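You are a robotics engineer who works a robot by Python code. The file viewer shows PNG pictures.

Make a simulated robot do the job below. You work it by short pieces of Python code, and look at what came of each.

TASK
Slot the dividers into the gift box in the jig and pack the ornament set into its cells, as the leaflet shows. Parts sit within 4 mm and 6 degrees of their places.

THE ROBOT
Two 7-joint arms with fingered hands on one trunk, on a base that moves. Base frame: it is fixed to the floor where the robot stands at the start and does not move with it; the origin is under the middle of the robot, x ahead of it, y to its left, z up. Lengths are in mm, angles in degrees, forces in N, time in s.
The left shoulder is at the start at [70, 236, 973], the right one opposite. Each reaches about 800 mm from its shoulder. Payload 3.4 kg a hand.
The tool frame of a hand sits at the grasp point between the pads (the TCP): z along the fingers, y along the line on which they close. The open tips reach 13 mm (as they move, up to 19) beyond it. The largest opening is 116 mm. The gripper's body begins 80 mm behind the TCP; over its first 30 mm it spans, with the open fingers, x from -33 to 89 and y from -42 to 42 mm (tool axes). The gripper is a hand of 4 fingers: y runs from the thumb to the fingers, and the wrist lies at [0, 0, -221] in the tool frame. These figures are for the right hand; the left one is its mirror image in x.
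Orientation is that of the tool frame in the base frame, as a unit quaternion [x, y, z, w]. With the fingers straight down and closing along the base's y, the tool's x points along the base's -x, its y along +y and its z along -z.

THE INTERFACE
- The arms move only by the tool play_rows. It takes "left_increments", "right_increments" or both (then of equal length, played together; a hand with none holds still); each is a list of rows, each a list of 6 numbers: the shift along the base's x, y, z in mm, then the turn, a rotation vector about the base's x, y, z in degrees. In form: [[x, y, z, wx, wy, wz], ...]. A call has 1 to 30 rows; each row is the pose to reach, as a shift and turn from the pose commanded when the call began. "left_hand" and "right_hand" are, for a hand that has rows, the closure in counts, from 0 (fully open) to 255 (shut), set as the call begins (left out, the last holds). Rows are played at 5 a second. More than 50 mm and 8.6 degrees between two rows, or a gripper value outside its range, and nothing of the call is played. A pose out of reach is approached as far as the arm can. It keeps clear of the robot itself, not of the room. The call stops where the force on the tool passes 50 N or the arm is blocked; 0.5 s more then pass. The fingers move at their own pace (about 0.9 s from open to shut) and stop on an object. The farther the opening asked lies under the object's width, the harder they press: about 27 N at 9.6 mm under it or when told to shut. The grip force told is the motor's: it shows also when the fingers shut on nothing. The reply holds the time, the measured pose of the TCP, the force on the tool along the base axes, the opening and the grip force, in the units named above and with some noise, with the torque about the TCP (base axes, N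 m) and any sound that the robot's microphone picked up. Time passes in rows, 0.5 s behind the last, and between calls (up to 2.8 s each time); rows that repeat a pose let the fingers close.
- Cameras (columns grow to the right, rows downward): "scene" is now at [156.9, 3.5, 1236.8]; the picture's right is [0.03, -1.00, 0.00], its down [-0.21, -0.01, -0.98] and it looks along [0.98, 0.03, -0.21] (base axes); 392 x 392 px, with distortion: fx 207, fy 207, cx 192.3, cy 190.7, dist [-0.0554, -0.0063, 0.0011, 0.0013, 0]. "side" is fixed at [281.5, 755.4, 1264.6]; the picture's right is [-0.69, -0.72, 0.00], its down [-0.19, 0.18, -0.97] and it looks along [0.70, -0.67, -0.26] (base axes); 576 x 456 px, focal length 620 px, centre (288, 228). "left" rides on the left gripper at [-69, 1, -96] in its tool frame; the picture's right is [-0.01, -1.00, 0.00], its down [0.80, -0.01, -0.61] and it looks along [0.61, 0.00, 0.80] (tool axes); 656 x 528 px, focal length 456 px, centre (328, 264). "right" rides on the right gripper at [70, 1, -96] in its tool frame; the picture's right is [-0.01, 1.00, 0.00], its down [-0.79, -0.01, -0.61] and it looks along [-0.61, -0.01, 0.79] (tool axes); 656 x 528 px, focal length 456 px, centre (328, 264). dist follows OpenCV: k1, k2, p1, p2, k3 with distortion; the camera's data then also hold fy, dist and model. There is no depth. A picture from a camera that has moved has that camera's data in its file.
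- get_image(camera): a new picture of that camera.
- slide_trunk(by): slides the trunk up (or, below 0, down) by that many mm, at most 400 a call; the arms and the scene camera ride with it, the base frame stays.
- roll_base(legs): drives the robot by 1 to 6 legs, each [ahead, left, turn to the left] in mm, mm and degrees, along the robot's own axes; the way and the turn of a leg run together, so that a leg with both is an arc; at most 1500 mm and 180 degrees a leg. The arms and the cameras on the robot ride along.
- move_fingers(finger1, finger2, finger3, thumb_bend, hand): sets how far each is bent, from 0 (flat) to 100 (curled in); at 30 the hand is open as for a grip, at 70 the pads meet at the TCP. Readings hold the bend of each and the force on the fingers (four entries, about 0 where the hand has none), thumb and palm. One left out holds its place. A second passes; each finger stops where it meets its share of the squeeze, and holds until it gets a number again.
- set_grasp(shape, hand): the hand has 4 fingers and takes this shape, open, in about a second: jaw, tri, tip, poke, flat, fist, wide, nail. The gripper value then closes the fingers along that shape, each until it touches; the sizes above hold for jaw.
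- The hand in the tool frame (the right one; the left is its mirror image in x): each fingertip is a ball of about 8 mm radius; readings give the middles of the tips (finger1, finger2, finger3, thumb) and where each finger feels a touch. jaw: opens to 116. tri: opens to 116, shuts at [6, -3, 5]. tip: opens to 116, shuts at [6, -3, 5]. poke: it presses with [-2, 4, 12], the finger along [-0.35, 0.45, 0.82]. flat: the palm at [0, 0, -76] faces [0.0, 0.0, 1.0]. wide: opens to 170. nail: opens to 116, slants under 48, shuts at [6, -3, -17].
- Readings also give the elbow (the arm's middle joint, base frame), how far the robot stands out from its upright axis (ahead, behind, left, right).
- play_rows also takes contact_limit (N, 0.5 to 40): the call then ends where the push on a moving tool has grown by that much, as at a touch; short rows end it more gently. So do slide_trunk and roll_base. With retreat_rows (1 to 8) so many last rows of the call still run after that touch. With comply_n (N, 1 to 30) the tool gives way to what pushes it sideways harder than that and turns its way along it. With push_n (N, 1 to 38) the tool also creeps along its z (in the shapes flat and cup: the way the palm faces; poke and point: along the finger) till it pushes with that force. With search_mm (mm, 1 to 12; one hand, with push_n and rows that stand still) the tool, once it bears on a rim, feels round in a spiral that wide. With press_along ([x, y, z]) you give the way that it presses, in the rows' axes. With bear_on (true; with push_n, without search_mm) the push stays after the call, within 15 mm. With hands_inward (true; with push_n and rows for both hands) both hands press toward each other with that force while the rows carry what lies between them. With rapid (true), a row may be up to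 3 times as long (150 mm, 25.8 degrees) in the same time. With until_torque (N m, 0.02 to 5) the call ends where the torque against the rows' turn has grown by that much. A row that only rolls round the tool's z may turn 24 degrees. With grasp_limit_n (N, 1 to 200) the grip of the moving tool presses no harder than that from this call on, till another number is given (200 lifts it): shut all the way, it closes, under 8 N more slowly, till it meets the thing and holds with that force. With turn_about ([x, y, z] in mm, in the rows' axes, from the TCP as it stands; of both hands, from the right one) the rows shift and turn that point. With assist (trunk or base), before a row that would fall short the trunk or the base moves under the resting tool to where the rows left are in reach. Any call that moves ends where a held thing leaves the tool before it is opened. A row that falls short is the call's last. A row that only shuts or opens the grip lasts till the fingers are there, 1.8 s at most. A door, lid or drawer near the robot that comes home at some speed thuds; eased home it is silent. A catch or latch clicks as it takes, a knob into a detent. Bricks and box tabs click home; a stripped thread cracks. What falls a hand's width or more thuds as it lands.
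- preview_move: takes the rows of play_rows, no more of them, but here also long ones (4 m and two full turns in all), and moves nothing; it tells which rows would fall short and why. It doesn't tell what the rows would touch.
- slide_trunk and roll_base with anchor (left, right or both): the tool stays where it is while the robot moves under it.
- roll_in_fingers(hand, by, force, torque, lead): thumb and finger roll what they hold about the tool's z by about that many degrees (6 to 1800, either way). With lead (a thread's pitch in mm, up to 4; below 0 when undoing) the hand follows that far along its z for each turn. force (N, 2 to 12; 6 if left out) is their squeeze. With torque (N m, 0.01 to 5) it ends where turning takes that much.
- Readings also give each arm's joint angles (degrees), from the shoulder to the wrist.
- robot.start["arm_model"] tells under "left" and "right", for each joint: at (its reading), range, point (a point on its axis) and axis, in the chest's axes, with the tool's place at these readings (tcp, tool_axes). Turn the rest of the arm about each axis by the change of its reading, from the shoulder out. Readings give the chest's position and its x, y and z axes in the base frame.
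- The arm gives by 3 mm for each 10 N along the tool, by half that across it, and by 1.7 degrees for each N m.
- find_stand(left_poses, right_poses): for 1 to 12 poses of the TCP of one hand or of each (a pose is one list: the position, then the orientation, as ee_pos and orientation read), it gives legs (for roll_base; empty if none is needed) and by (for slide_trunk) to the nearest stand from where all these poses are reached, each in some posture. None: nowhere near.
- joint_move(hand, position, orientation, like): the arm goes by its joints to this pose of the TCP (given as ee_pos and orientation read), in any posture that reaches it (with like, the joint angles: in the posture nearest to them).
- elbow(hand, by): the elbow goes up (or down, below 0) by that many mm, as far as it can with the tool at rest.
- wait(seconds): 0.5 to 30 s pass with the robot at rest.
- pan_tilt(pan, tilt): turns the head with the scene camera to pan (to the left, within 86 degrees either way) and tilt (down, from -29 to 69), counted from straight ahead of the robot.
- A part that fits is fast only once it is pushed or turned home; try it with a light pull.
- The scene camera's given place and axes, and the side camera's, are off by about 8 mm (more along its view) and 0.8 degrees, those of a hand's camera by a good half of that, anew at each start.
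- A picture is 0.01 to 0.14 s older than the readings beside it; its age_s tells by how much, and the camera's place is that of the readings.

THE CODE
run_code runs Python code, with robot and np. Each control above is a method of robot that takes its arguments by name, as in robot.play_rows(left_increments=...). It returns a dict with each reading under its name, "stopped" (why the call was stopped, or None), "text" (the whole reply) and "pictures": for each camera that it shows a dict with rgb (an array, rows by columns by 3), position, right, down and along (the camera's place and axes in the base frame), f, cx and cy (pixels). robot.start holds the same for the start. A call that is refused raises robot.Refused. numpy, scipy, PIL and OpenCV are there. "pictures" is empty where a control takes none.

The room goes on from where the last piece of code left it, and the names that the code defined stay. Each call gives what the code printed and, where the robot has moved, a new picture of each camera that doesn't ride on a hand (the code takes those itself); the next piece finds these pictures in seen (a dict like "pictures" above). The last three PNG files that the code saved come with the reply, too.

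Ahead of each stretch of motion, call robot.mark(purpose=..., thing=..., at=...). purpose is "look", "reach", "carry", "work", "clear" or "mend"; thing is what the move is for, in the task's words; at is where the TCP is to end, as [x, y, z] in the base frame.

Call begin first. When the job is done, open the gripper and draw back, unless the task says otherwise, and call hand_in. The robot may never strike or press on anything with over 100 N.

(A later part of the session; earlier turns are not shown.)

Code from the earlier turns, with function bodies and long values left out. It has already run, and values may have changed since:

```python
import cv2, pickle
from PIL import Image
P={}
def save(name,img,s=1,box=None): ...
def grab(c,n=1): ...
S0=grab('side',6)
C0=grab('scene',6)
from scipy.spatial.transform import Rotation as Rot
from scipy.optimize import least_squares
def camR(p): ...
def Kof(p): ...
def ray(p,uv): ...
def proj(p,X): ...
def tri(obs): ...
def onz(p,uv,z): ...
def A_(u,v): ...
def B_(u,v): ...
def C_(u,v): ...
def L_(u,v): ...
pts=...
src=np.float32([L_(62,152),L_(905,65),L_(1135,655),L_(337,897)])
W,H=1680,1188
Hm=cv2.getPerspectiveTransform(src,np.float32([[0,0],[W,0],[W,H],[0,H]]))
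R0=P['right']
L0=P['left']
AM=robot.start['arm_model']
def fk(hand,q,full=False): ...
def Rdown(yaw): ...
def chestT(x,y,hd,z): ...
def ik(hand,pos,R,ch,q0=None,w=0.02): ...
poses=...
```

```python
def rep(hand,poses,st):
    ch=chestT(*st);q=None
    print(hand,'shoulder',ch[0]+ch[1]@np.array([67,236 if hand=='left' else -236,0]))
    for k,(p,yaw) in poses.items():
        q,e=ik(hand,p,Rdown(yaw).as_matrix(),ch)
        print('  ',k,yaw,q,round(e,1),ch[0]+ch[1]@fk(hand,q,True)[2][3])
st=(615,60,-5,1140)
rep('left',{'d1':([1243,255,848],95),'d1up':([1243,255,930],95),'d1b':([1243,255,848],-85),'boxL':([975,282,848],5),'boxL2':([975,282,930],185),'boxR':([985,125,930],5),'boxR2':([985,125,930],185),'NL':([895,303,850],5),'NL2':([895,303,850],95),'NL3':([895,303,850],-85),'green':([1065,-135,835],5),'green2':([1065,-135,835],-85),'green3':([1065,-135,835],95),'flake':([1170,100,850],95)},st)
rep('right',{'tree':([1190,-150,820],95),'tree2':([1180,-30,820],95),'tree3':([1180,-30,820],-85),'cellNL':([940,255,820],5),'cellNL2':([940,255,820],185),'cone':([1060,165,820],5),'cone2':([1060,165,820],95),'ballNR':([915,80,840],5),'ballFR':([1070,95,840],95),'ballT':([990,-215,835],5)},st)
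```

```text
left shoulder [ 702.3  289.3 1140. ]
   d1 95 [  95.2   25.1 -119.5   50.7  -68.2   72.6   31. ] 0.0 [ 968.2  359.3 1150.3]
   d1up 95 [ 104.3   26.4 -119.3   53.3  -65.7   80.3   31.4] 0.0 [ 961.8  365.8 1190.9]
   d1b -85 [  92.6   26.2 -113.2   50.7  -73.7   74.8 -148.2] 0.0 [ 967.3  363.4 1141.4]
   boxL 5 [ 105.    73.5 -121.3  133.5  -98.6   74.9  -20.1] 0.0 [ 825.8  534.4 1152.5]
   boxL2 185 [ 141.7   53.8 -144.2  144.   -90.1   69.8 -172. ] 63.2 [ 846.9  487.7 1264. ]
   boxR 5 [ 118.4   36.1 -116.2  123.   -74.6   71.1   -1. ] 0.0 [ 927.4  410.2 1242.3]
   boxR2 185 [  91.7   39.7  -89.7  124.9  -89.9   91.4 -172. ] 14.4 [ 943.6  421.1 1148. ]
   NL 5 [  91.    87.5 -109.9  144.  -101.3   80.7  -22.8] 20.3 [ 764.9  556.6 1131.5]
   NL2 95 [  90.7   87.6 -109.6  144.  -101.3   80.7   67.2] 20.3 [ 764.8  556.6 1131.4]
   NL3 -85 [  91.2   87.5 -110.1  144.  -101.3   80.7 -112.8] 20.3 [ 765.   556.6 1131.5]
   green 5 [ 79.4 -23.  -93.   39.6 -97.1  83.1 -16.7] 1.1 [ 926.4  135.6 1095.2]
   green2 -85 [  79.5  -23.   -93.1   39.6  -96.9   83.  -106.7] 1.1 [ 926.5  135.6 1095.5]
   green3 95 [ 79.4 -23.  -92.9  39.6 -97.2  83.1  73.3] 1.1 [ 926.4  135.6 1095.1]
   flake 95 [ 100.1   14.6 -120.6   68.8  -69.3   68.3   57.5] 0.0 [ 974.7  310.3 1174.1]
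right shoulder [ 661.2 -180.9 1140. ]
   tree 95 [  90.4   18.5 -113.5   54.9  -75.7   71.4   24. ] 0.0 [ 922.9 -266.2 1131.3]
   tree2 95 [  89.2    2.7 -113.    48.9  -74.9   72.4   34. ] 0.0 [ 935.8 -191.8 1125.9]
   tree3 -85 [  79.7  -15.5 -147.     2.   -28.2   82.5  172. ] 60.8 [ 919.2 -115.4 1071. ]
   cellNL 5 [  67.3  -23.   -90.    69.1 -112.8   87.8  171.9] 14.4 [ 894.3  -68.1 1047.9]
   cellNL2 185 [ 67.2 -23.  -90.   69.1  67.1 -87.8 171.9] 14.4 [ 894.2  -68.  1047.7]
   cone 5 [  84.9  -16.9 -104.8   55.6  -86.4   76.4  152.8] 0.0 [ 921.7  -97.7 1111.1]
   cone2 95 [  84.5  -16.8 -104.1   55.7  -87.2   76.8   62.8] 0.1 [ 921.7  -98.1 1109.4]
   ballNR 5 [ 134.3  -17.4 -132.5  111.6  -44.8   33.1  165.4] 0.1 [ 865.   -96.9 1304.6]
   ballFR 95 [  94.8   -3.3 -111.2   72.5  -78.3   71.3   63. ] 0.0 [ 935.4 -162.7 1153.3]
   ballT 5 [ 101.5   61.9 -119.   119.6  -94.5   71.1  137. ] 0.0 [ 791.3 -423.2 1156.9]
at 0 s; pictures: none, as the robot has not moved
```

```python
LOG=[]
def show(r,hand=None):
    ks=['clock','stopped']
    for h in ([hand] if hand else ['left','right']):
        ks+=[h+'_ee_pos',h+'_orientation',h+'_force',h+'_moment',h+'_finger_gap',h+'_gripper_force',h+'_joint angles']
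    for k in ks: print(k,r.get(k),end='; ')
    print()
robot.mark(purpose='reach',thing='dividers in the rack',at=[1015,228,1270])
r=robot.slide_trunk(by=180);print(r['stopped'])
r=robot.roll_base(legs=[[598,75,-5]]);print(r['text'])
r=robot.pan_tilt(pan=20,tilt=55);print(r['text'])
```

```text
None
clock: 7.4
left_ee_pos: [1013.2, 219.9, 1272.4]
left_orientation: [0.042, 0.999, -0.001, -0.002]
left_force: [-0.2, 0.1, 0.3]
left_moment: [0.02, 0.02, 0.01]
left_finger_gap: 116.1
left_gripper_force: 0.1
left_shape: jaw
left_bend: [30.0, 30.0, 30.0, 30.0]
left_finger forces: [0.0, 0.0, 0.0, 0.1, 0.0, 0.0]
left_fingertips: [[-18.9, 66.2, 5.3], [20.0, 65.8, 4.3], [18.6, -65.9, 4.5], [-19.3, -65.6, 5.0]]
left_joint angles: [149.8, 38.7, -108.2, 83.4, -45.8, 115.5, -42.5]
left_elbow: [829.9, 418.0, 1345.9]
right_ee_pos: [1137.7, -156.2, 1240.4]
right_orientation: [0.043, 0.999, -0.001, 0.0]
right_force: [-0.6, -0.8, -0.2]
right_moment: [0.0, 0.0, 0.02]
right_finger_gap: 115.8
right_gripper_force: 0.1
right_shape: jaw
right_bend: [30.0, 30.0, 30.0, 30.0]
right_finger forces: [0.0, 0.0, 0.0, 0.0, 0.1, 0.0]
right_fingertips: [[19.0, 65.4, 4.8], [-19.5, 65.7, 5.0], [-18.5, -66.0, 4.5], [19.1, -65.7, 4.7]]
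right_joint angles: [129.7, 7.2, -112.8, 30.4, -55.3, 115.6, 113.1]
right_elbow: [873.2, -218.3, 1318.4]
trunk travel left (down, up): [-658.0, 282.0]
robot x, y, heading: [603.6, 48.4, -4.8]
stands out: [595.0, 263.0, 460.0, 316.0]
chest position: [609.1, 49.9, 1150.6]
chest axes: [[0.9964, -0.0849, -0.0034], [0.0849, 0.9964, -0.0004], [0.0035, 0.0001, 1.0]]
head pan, tilt: [1.6, 11.9]
clock: 8.9
left_ee_pos: [1013.1, 219.8, 1272.3]
left_orientation: [0.042, 0.999, -0.001, -0.001]
left_force: [-0.4, -1.0, 0.2]
left_moment: [-0.01, 0.0, -0.02]
left_finger_gap: 116.1
left_gripper_force: 0.1
left_shape: jaw
left_bend: [30.0, 30.0, 30.0, 30.0]
left_finger forces: [0.0, 0.0, 0.0, 0.0, 0.0, 0.1]
left_fingertips: [[-18.9, 66.2, 5.3], [20.0, 65.8, 4.3], [18.6, -65.9, 4.5], [-19.3, -65.6, 5.0]]
left_joint angles: [149.8, 38.7, -108.2, 83.5, -45.7, 115.5, -42.5]
left_elbow: [829.9, 418.0, 1345.9]
right_ee_pos: [1135.9, -157.2, 1241.5]
right_orientation: [0.043, 0.999, 0.0, 0.0]
right_force: [0.0, -0.9, 0.3]
right_moment: [-0.01, 0.02, 0.0]
right_finger_gap: 115.8
right_gripper_force: 0.1
right_shape: jaw
right_bend: [30.0, 30.0, 30.0, 30.0]
right_finger forces: [0.0, 0.1, 0.0, 0.0, 0.0, 0.1]
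right_fingertips: [[19.0, 65.4, 4.8], [-19.5, 65.7, 5.0], [-18.5, -66.0, 4.5], [19.1, -65.7, 4.7]]
right_joint angles: [129.7, 7.3, -112.8, 30.5, -55.3, 115.6, 113.2]
right_elbow: [870.3, -216.3, 1320.8]
trunk travel left (down, up): [-658.0, 282.0]
robot x, y, heading: [603.6, 48.4, -4.8]
stands out: [594.0, 263.0, 460.0, 316.0]
chest position: [607.7, 50.0, 1152.3]
chest axes: [[0.9964, -0.0849, -0.0028], [0.0849, 0.9964, -0.0005], [0.0028, 0.0002, 1.0]]
head pan, tilt: [20.0, 55.0]
at 9 s; pictures: scene, side
```

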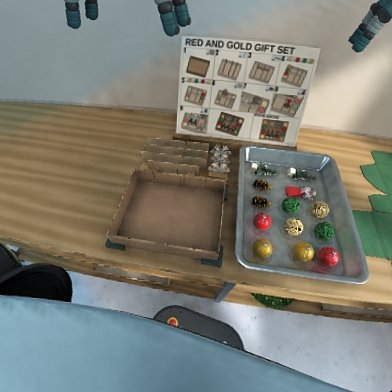

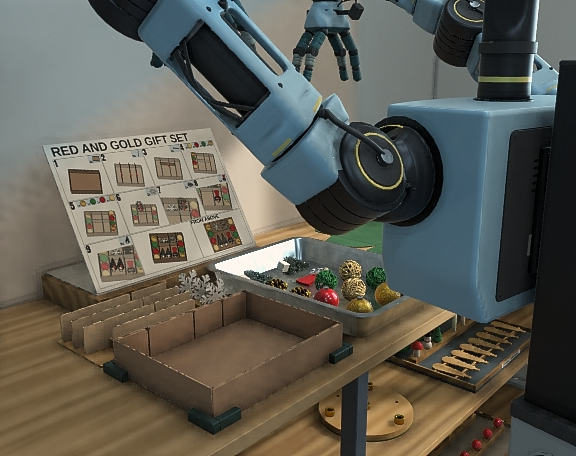

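```python
def grab(c,n=3):
    ims=[];pos=[];Rs=[];ee=[];qs=[];tips=[]
    for i in range(n):
        r=robot.get_image(camera=c);p=r['pictures'][c]
        ims.append(p['rgb'].astype(float));pos.append(p['position']);Rs.append([p['right'],p['down'],p['along']])
        if c in('left','right') and c+'_ee_pos' in r:
            ee.append(r[c+'_ee_pos']);qs.append(r[c+'_orientation'])
    p=dict(p); p['rgb']=np.clip(np.mean(ims,0)+.5,0,255).astype(np.uint8)
    p['position']=np.mean(pos,0);R=np.mean(Rs,0);p['right'],p['down'],p['along']=R
    if ee: p['ee']=np.mean(ee,0);p['Ree']=Rot.from_quat(qs).mean()
    p['cam']=c;p['sd']=np.std(pos,0)
    return p
r=robot.get_image(camera='left');print(r.keys());print(r['text'])
L1=grab('left',4);R1=grab('right',4);C1=grab('scene',6)
print(L1['sd'],R1['sd'],C1['sd'])
save('l.png',L1['rgb'],2);save('r.png',R1['rgb'],2);save('c.png',C1['rgb'],5,(95,25,385,300))
```

```text
dict_keys(['stopped', 'text', 'taken', 'pictures'])
taken
[0. 0. 0.] [0. 0. 0.] [0. 0. 0.]
at 9 s; pictures: l.png, r.png, c.png
```

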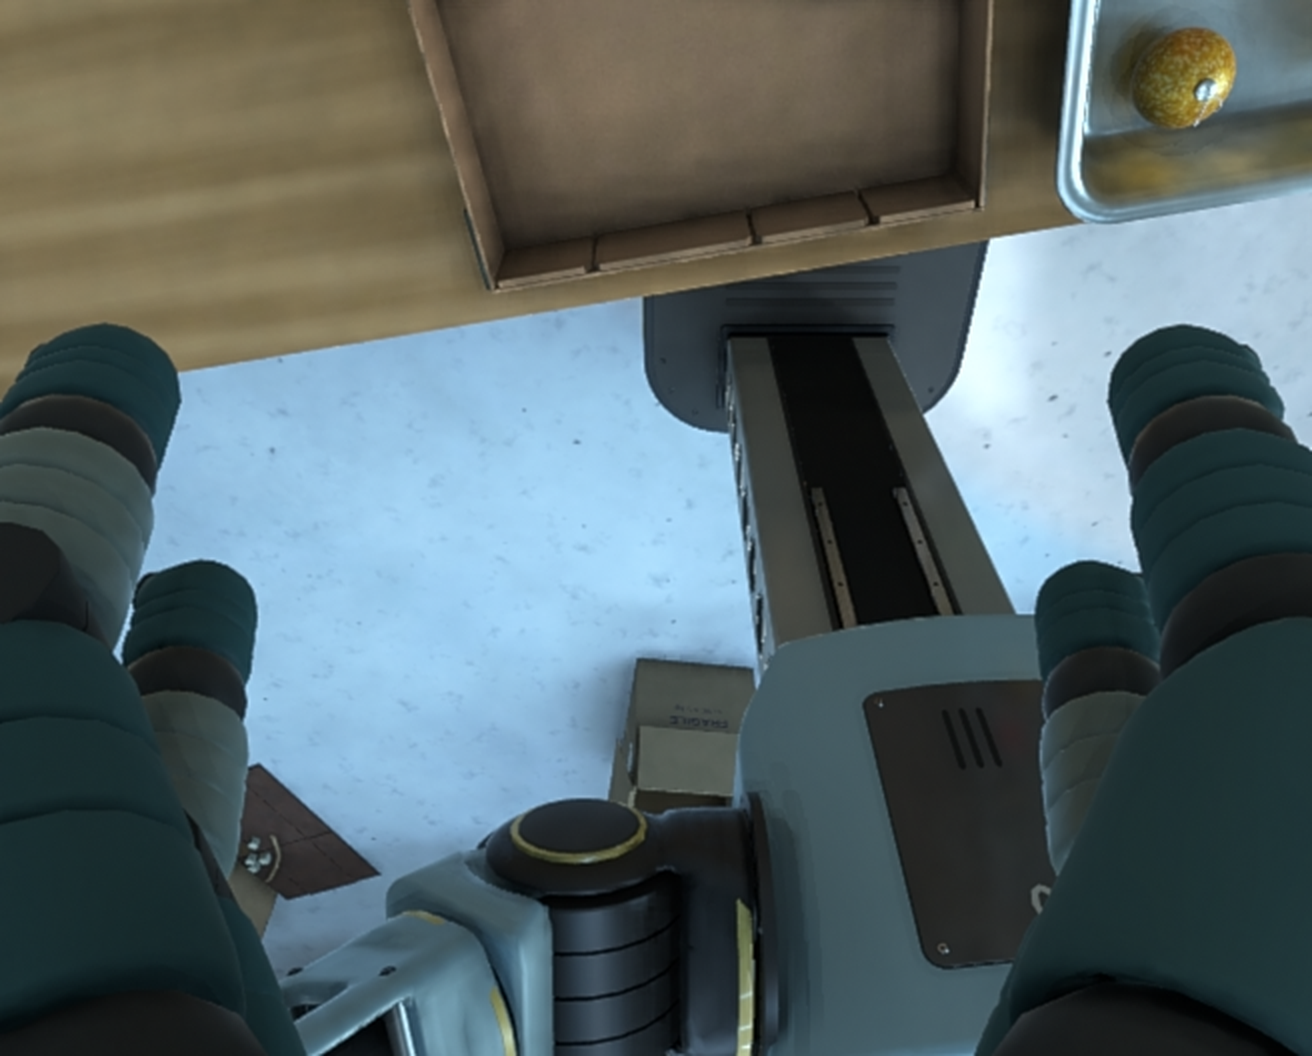

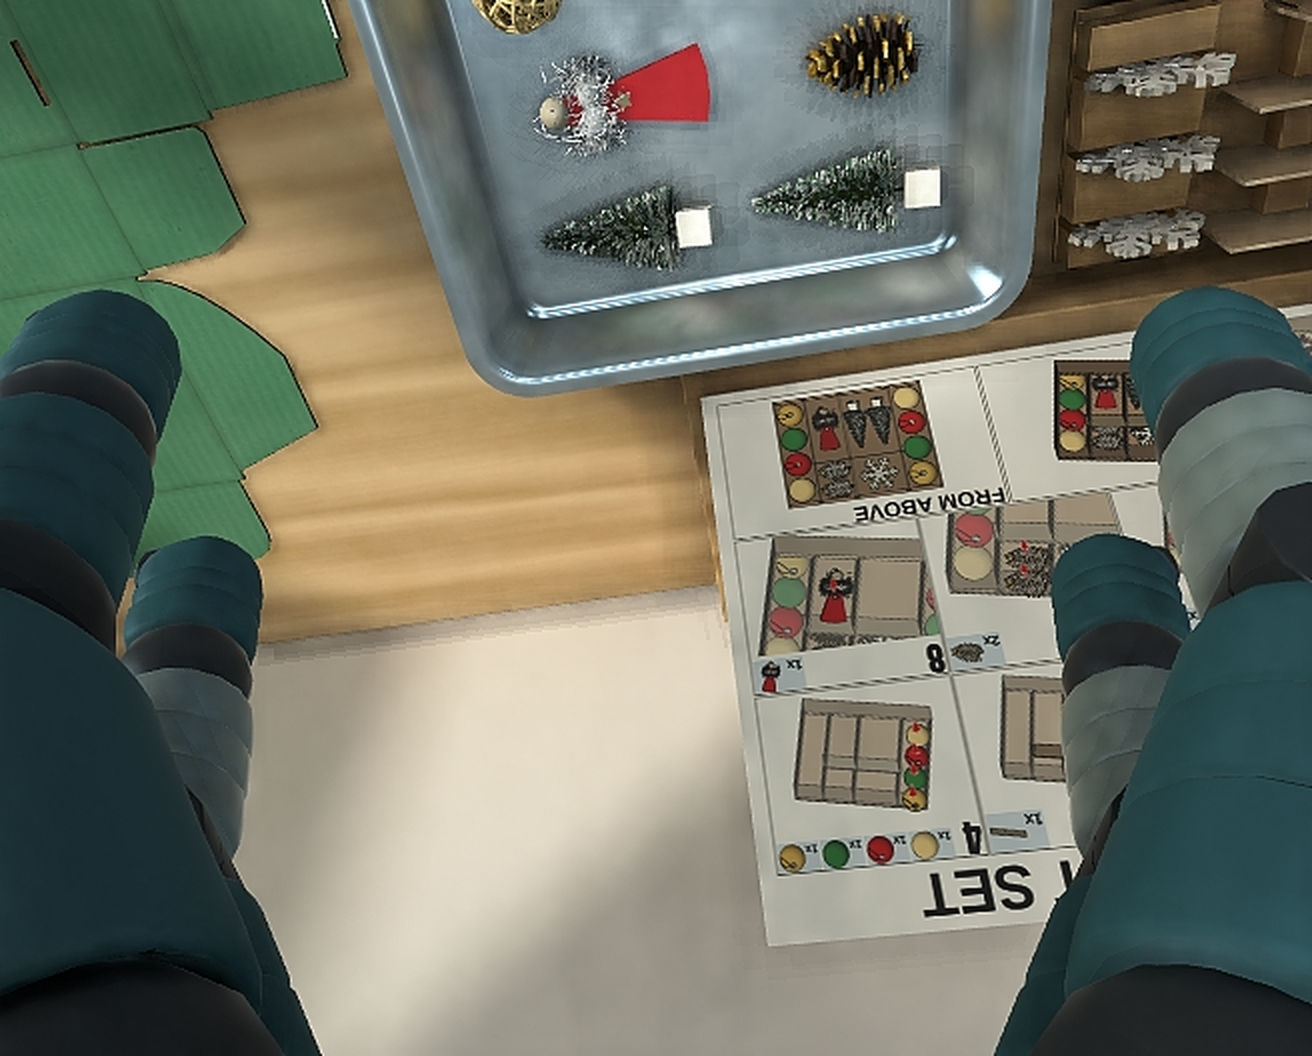

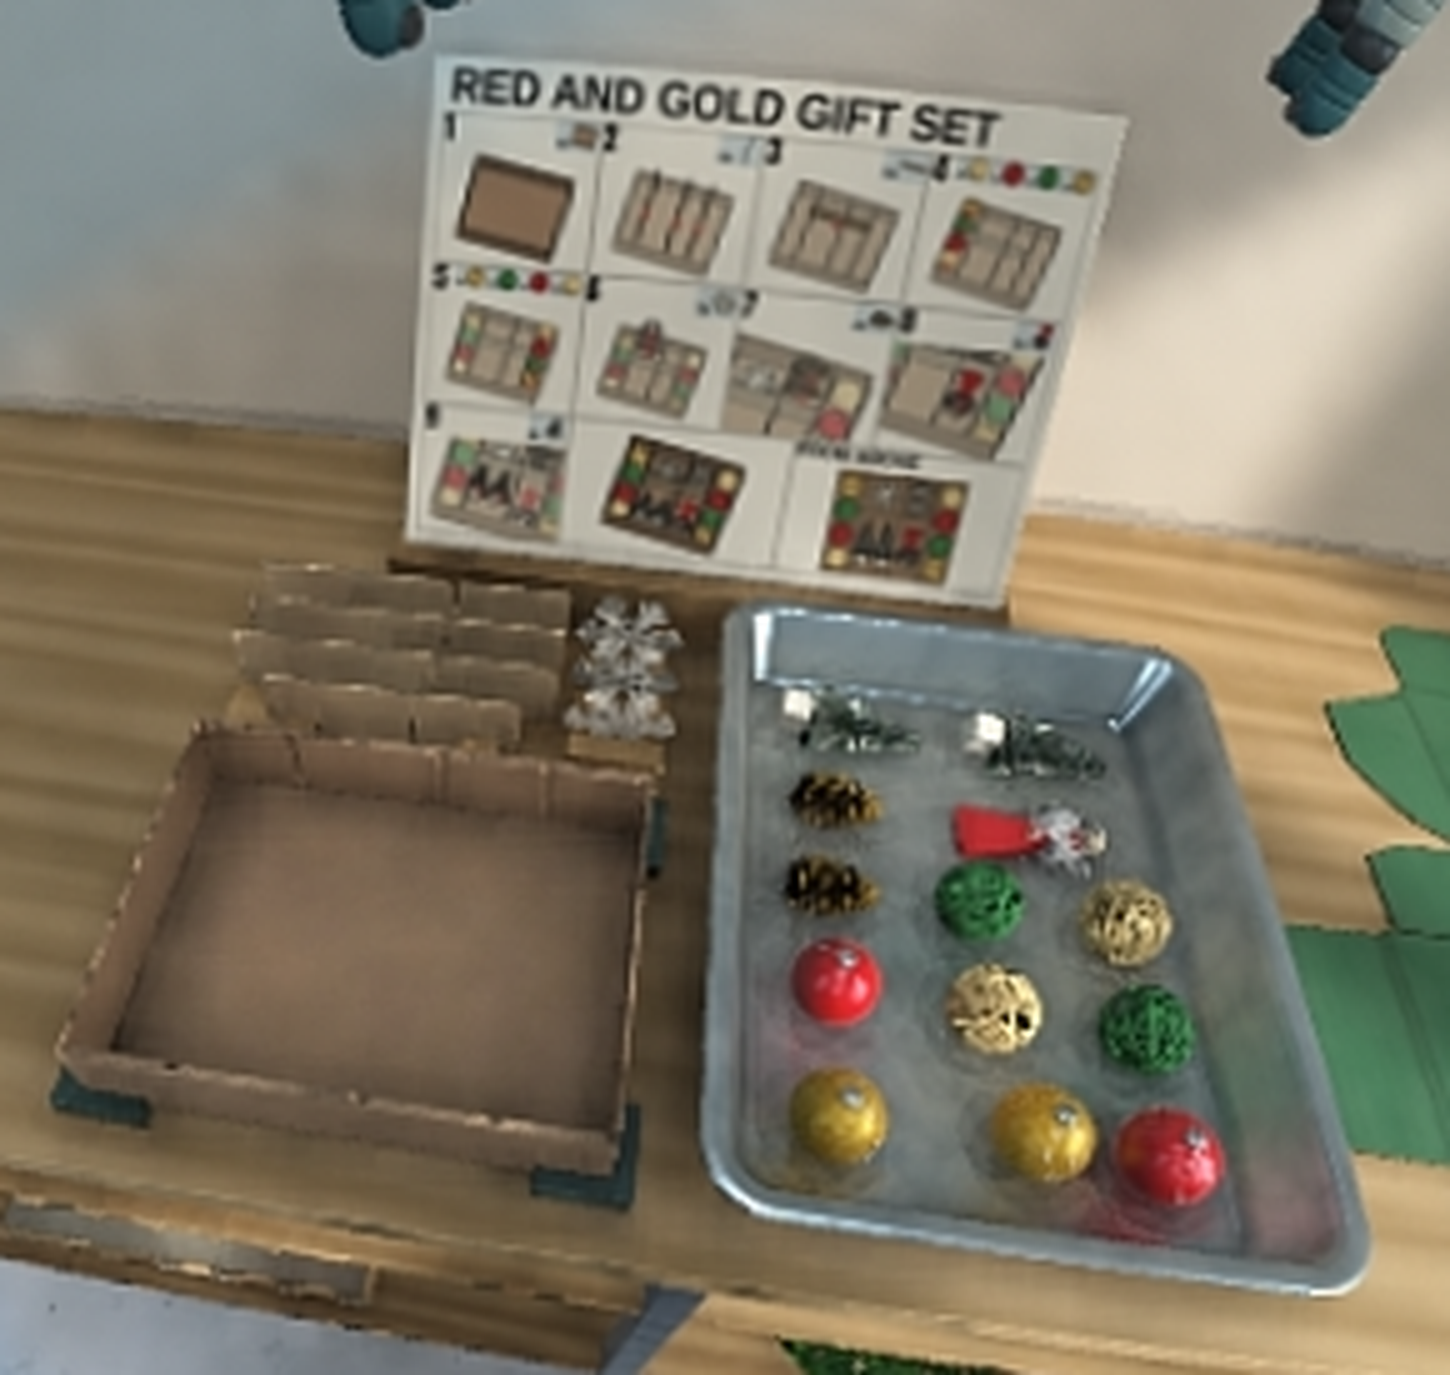

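```python
R1=grab('right',10)
def rot180(im): return im[::-1,::-1].copy()
save('a.png',rot180(R1['rgb'][175:335,365:585]),7)
save('b.png',rot180(R1['rgb'][0:150,510:656]),8)
save('c.png',rot180(R1['rgb'][0:150,255:485]),6)
```

```text
at 9 s; pictures: a.png, b.png, c.png
```

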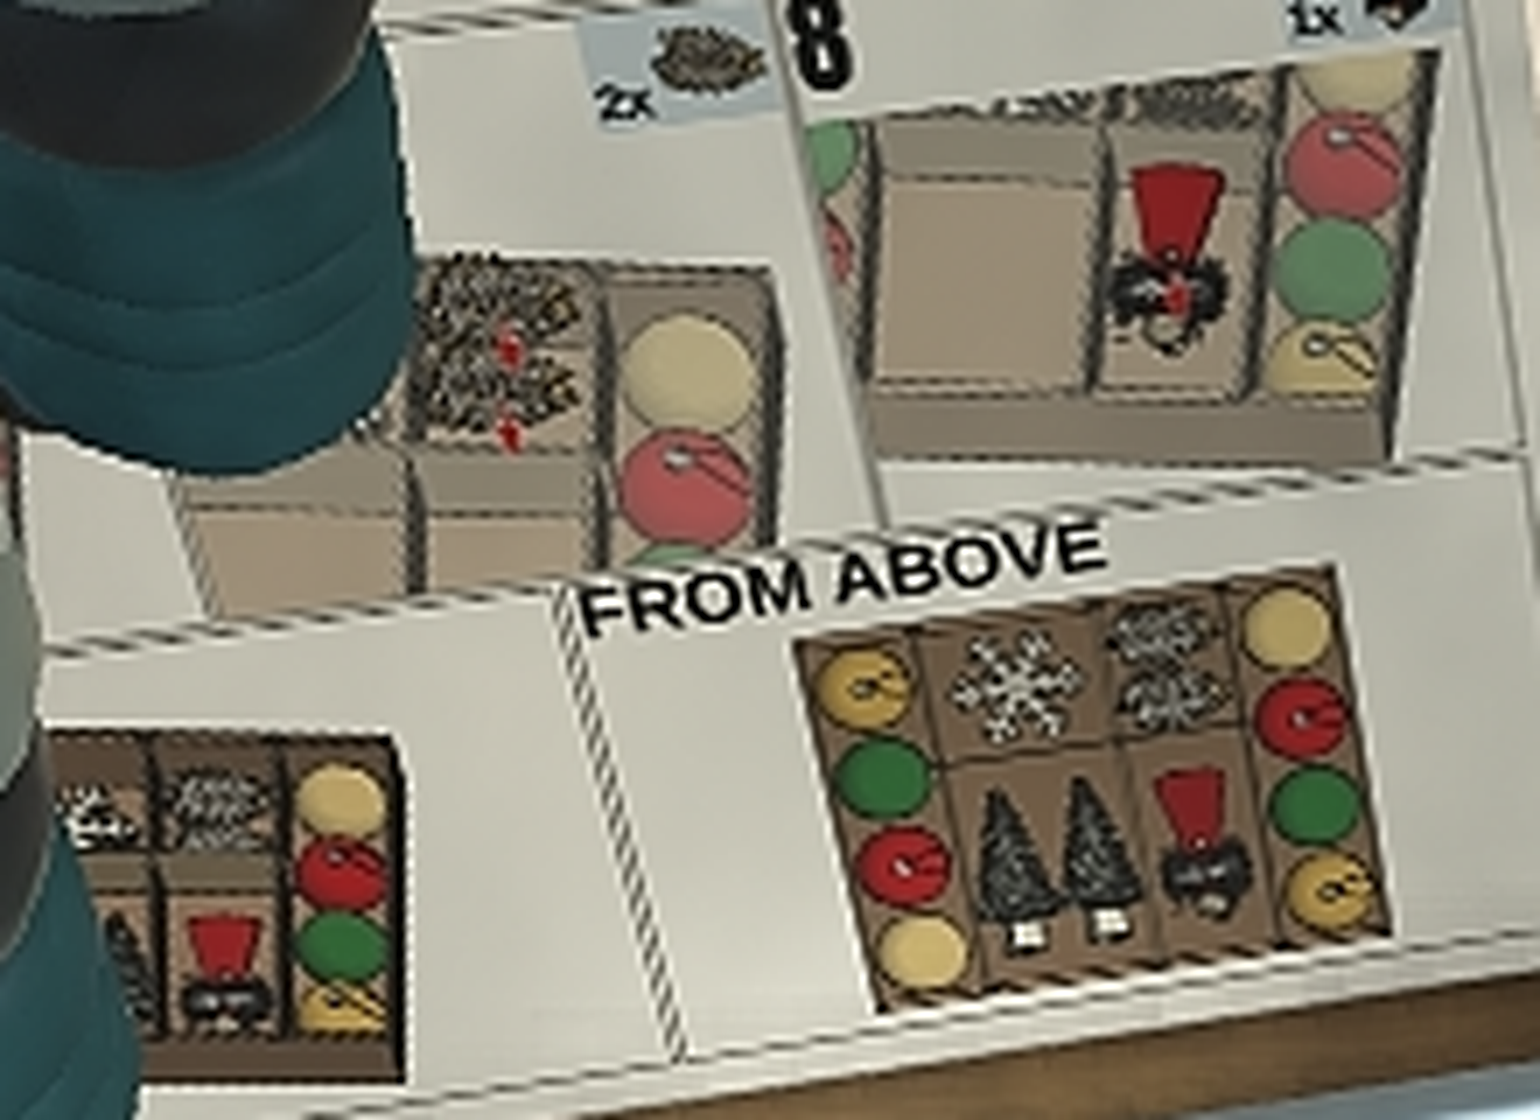

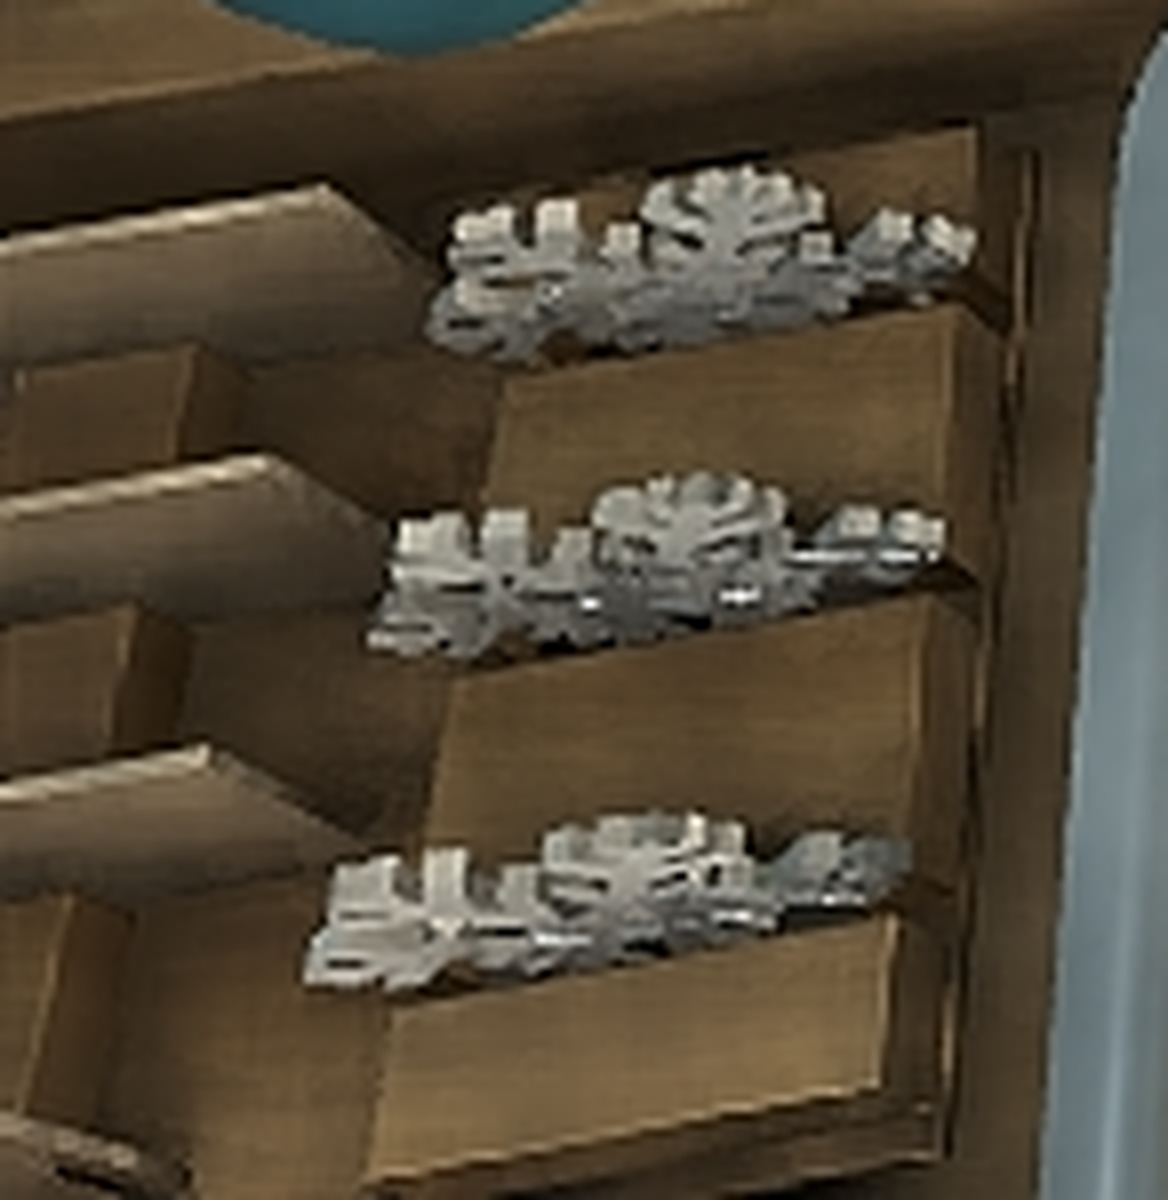

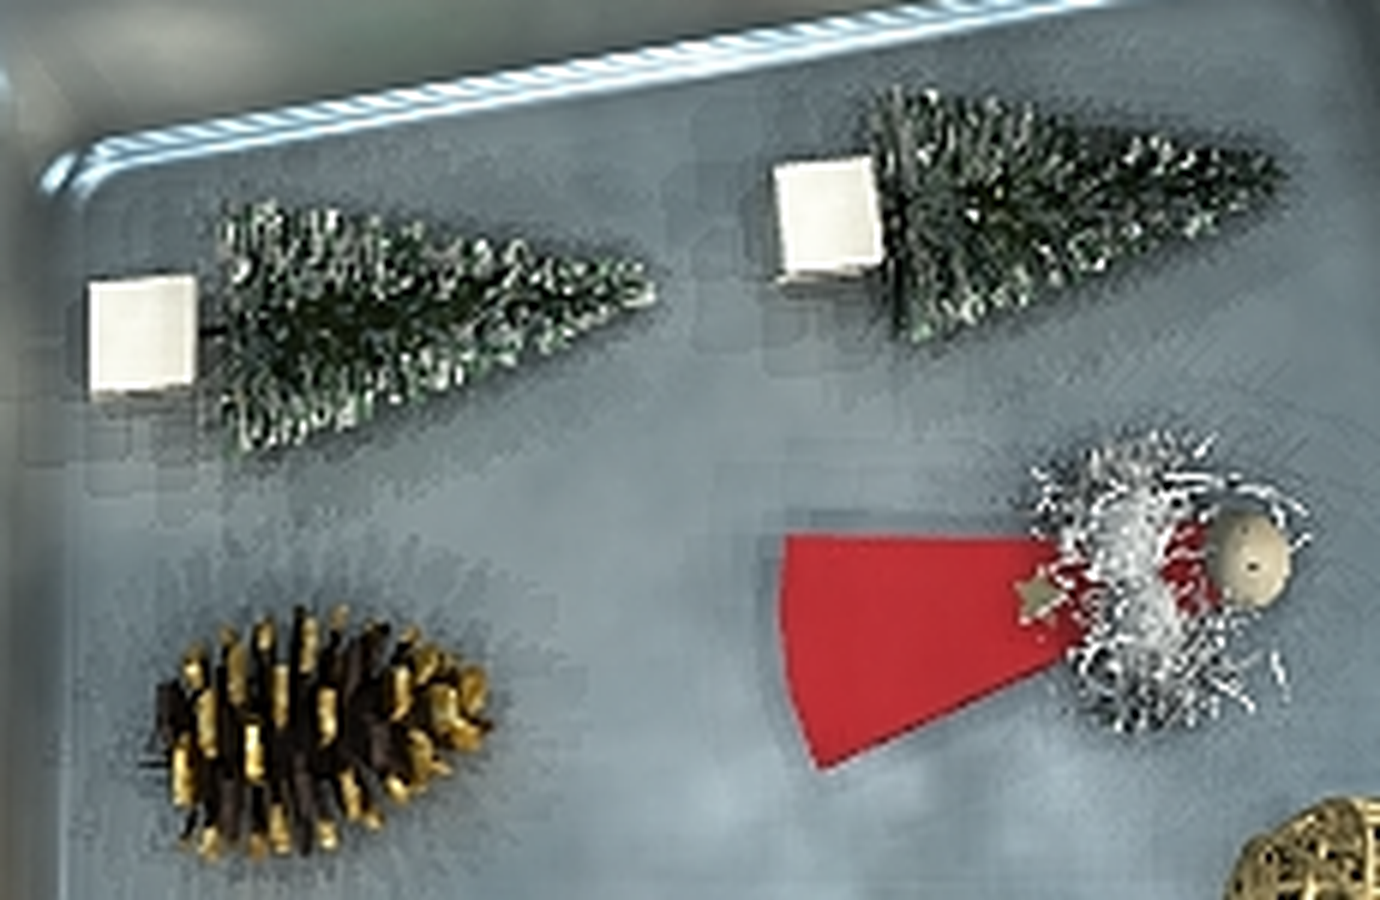

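```python
from scipy.spatial.transform import Slerp
ST={}
def upd(r):
    for h in('left','right'):
        if h+'_ee_pos' in r: ST[h]=(np.array(r[h+'_ee_pos'],float),Rot.from_quat(r[h+'_orientation']))
    ST['r']=r; LOG.append({k:v for k,v in r.items() if k!='pictures'}); return r
ST['left']=(np.array([1013.1,219.8,1272.3]),Rot.from_quat([0.042,0.999,-0.001,-0.001]))
ST['right']=(np.array([1135.9,-157.2,1241.5]),Rot.from_quat([0.043,0.999,0,0]))
def mkrows(hand,wps,step=35,astep=7.5,smooth=True,hold=0,start=None):
    p0,R0=start or ST[hand]
    Ps=[p0]+[np.array(w[0],float) for w in wps];Rs=[R0]
    for w in wps: Rs.append(w[1] if w[1] is not None else Rs[-1])
    stp=[w[2] if len(w)>2 else step for w in wps]
    c=[max(np.linalg.norm(Ps[i+1]-Ps[i])/stp[i],np.degrees((Rs[i+1]*Rs[i].inv()).magnitude())/astep,1e-3) for i in range(len(wps))]
    cs=np.r_[0,np.cumsum(c)];T=cs[-1]
    if smooth and T>2.5:
        n=int(np.ceil(T+1));w=np.ones(n);w[0]=w[-1]=.5;s=np.cumsum(w)/w.sum()*T
    else:
        n=max(1,int(np.ceil(T-1e-6)));s=np.arange(1,n+1)/n*T
    s=np.clip(s,0,T)
    sl=Slerp(cs,Rot.concatenate(Rs));rows=[]
    for t in s:
        p=np.array([np.interp(t,cs,[q[k] for q in Ps]) for k in range(3)])
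        rows.append([float(v) for v in np.r_[p-p0,(sl(t)*R0.inv()).as_rotvec(degrees=True)]])
    return rows+[rows[-1]]*hold
def yawof(R):
    x=R.as_matrix()[:,0];return np.degrees(np.arctan2(-x[1],-x[0]))
def brief(r,hand):
    R=Rot.from_quat(r[hand+'_orientation'])
    print('t',r['clock'],'stop',r['stopped'],'pos',r[hand+'_ee_pos'],'yaw %.2f'%yawof(R),'z',np.round(R.as_matrix()[:,2],3).tolist(),'F',r[hand+'_force'],'M',r[hand+'_moment'],'gap',r[hand+'_finger_gap'],'gf',r[hand+'_gripper_force'],'q',r[hand+'_joint angles'])
    ex=[l for l in r['text'].split('\n') if not any(l.startswith(s) for s in('left_','right_','clock','trunk t','robot x','stands','chest','head pan'))]
    if ex: print('   ',ex)
def go(hand,wps,grip=None,step=35,astep=7.5,smooth=True,hold=0,**kw):
    rows=mkrows(hand,wps,step,astep,smooth,hold)
    a={hand+'_increments':rows}
    if grip is not None:a[hand+'_hand']=int(grip)
    r=upd(robot.play_rows(**a,**kw));brief(r,hand);return r
PICS={}
def snap(name,c,n=3):
    p=grab(c,n)
    if c in ST: p['ee'],p['Ree']=ST[c];p['tips']=ST['r'].get(c+'_fingertips') if 'r' in ST else None
    PICS[name]=p;return p
L1['ee'],L1['Ree']=ST['left'];R1['ee'],R1['Ree']=ST['right'];PICS.update(L1=L1,R1=R1,S0=S0,C0=C0,C1=C1)
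print(robot.preview_move(left_increments=mkrows('left',[([1172,250,990],Rdown(-85))]))['text'])
robot.mark(purpose='reach',thing='long divider',at=[1172,250,990])
r=go('left',[([1085,233,1145],Rdown(-41))])
L2=snap('L2','left')
r=go('left',[([1172,250,990],Rdown(-85))])
L3=snap('L3','left')
save('a.png',L2['rgb'],2);save('b.png',L3['rgb'],2)
```

```text
every row is in reach
left fingertips at the last pose, as now bent (base frame): [[1238.0, 236.0, 986.0], [1235.0, 274.0, 986.0], [1103.0, 263.0, 985.0], [1106.0, 225.0, 985.0]]
t 11.4 stop None pos [1084.5, 232.9, 1144.0] yaw -40.96 z [0.001, 0.002, -1.0] F [0.4, -0.6, 0.2] M [0.03, 0.01, 0.02] gap 116.1 gf 0.1 q [132.7, 45.1, -108.2, 91.6, -60.6, 102.2, -81.3]
    ["left joints allow a turn about the tool's z of: [90.0, -270.0]"]
t 13.5 stop None pos [1171.2, 249.2, 991.7] yaw -85.22 z [-0.004, -0.002, -1.0] F [0.1, -0.1, -0.3] M [-0.02, 0.0, 0.03] gap 116.1 gf 0.1 q [112.2, 41.7, -111.9, 80.4, -72.6, 86.4, -135.3]
    ["left joints allow a turn about the tool's z of: [30.0, -310.0]"]
at 13 s; pictures: scene, side, a.png, b.png
```

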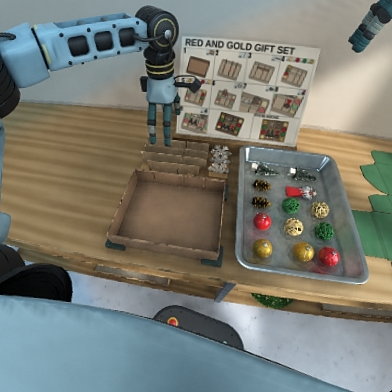

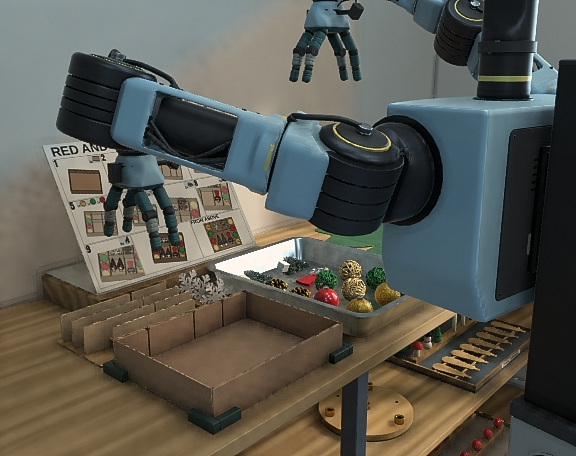

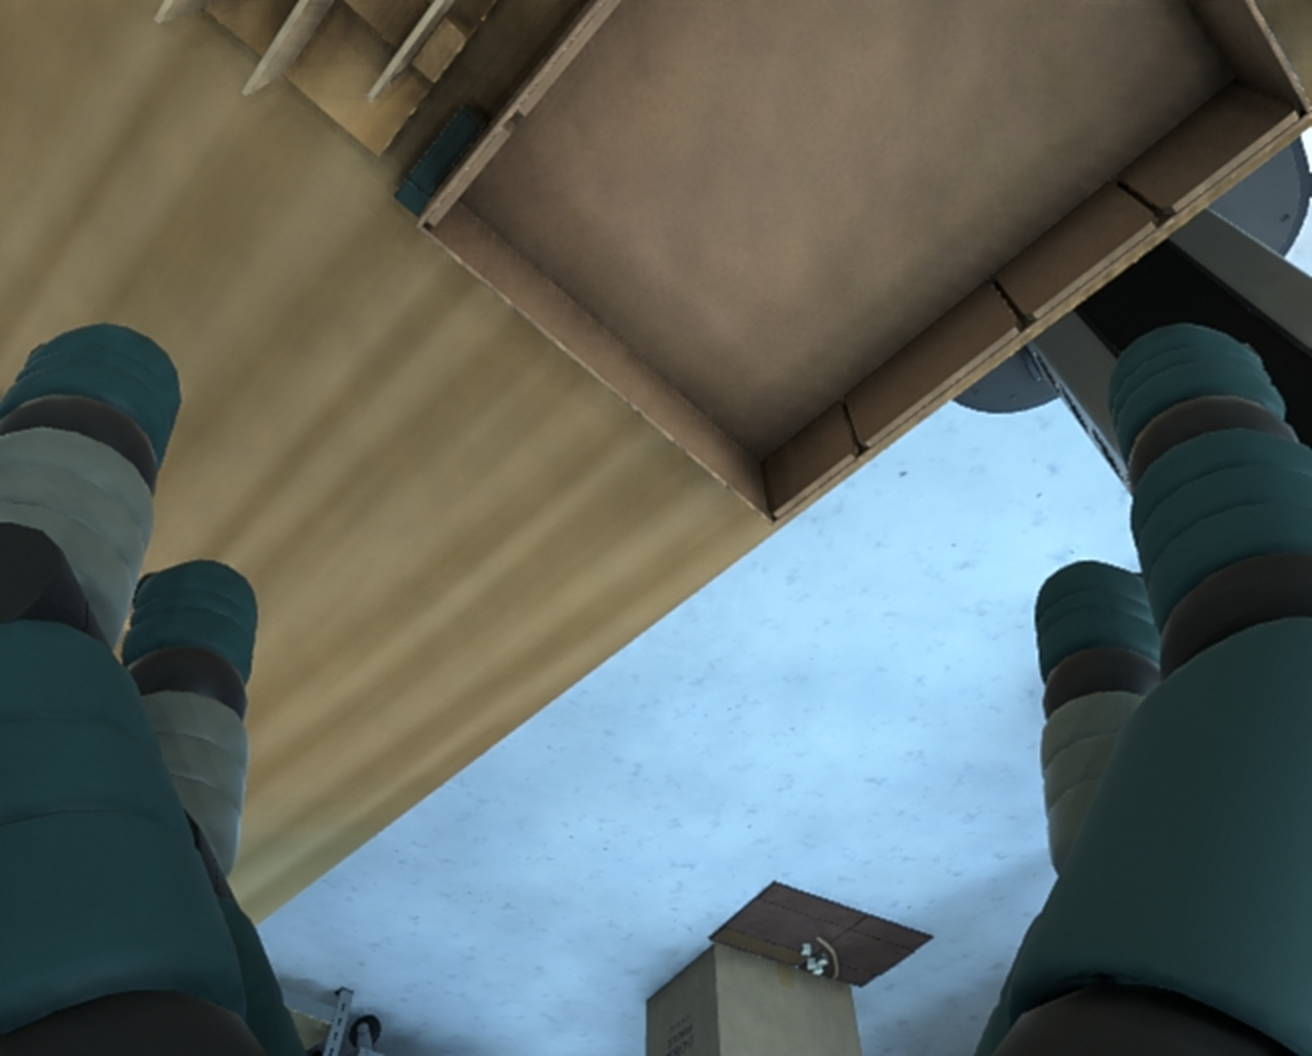

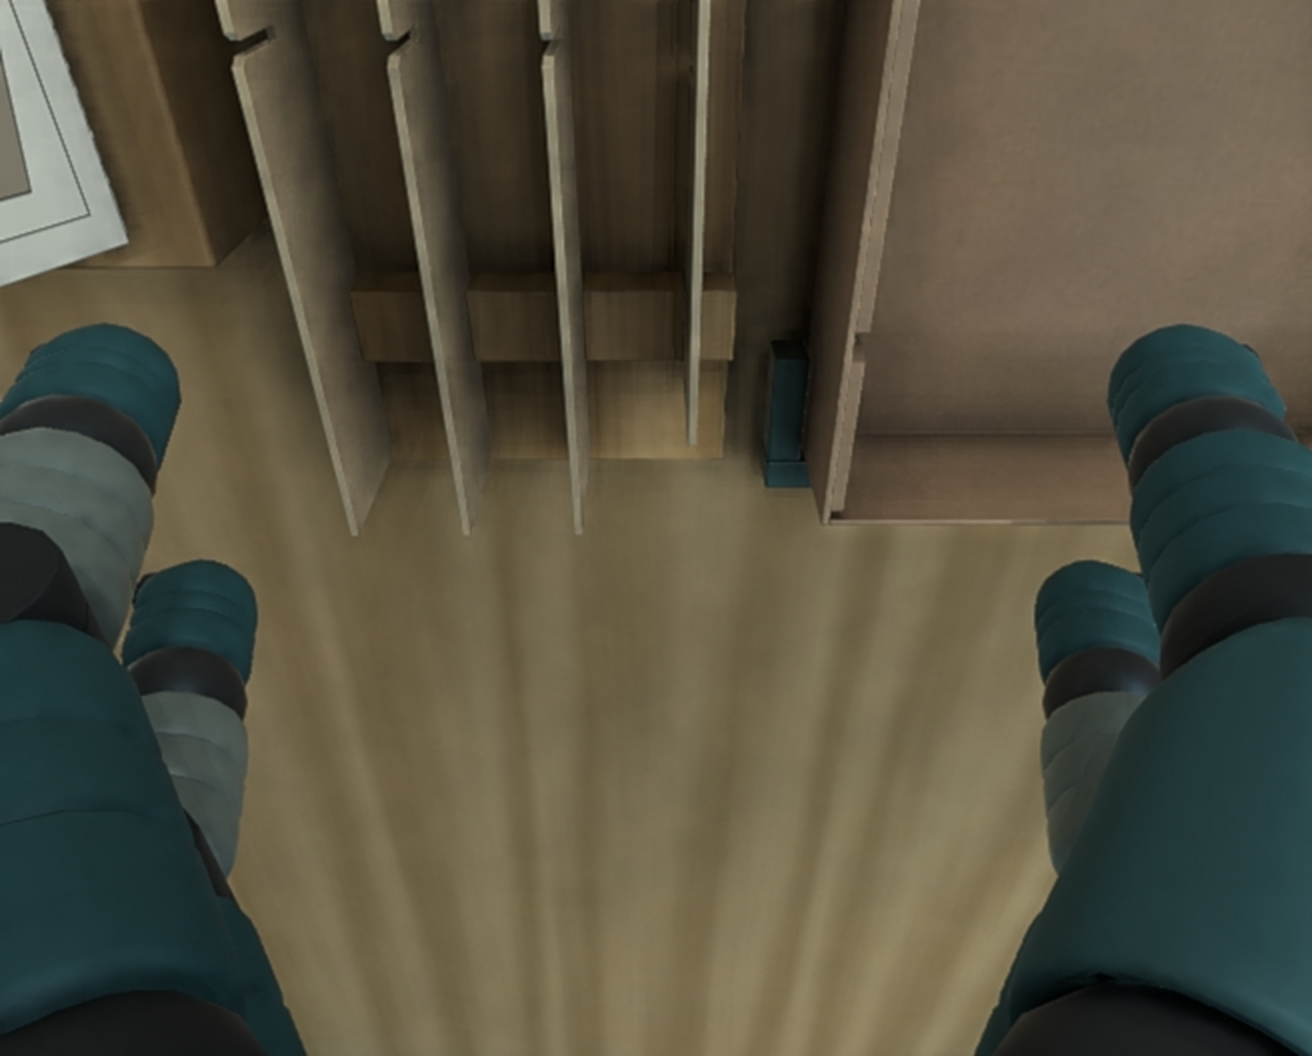

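```python
from PIL import ImageDraw
def enh(a):
    a=a.astype(float);lo,hi=np.percentile(a,0.5),np.percentile(a,99.7)
    return (np.clip((a-lo)/max(hi-lo,20),0,1)**0.8*255).astype(np.uint8)
def crop(p,u,v,rad=14,s=10,e=True):
    M=np.array([[1/s,0,u-rad+0.5/s],[0,1/s,v-rad+0.5/s]])
    im=cv2.warpAffine(p['rgb'],M,(2*rad*s,2*rad*s),flags=cv2.INTER_CUBIC|cv2.WARP_INVERSE_MAP)
    return enh(im) if e else im
def montage(name,items,rad=14,s=10,cols=5):
    W=2*rad*s;rows=(len(items)+cols-1)//cols
    out=Image.new('RGB',(W*cols,W*rows))
    for i,(lab,p,(u,v)) in enumerate(items):
        im=Image.fromarray(crop(p,u,v,rad,s));d=ImageDraw.Draw(im);c=W/2
        for a,b in((4,12),(-12,-4)):
            d.line([c+a,c,c+b,c],fill=(0,255,0));d.line([c,c+a,c,c+b],fill=(0,255,0))
        d.text((3,3),'%s %.1f %.1f'%(lab,u,v),fill=(255,255,0));d.rectangle([0,0,W-1,W-1],outline=(255,255,255))
        out.paste(im,((i%cols)*W,(i//cols)*W))
    out.save(name)
def h2(u,v): return (u/2-.25,v/2-.25)
OBS={('L1','NL'):h2(495,293),('L1','NR'):h2(984,209),('L1','s1'):h2(593,272),('L1','s2'):h2(756,244),('L1','s3'):h2(873,224),
('L2','NL'):h2(774,524),('L2','NR'):h2(1312,120),('L2','FL'):h2(417,224),('L2','s1'):h2(861,452),('L2','s2'):h2(1026,325),('L2','s3'):h2(1163,219),('L2','f1'):h2(515,118),
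('L2','d3'):h2(371,99),('L2','d2'):h2(246,94),('L2','d1'):h2(160,22),('L2','rk'):h2(380,155),('L2','jg'):h2(394,196),
('L3','FL'):h2(821,524),('L3','f1'):h2(860,346),('L3','d3'):h2(579,533),('L3','d2'):h2(466,534),('L3','d1'):h2(354,534),('L3','rk'):h2(723,458),('L3','jg'):h2(766,487),('L3','x'):h2(692,444)}
montage('a.png',[(k[0]+k[1],PICS[k[0]],v) for k,v in OBS.items()])
```

```text
at 13 s; pictures: a.png
```

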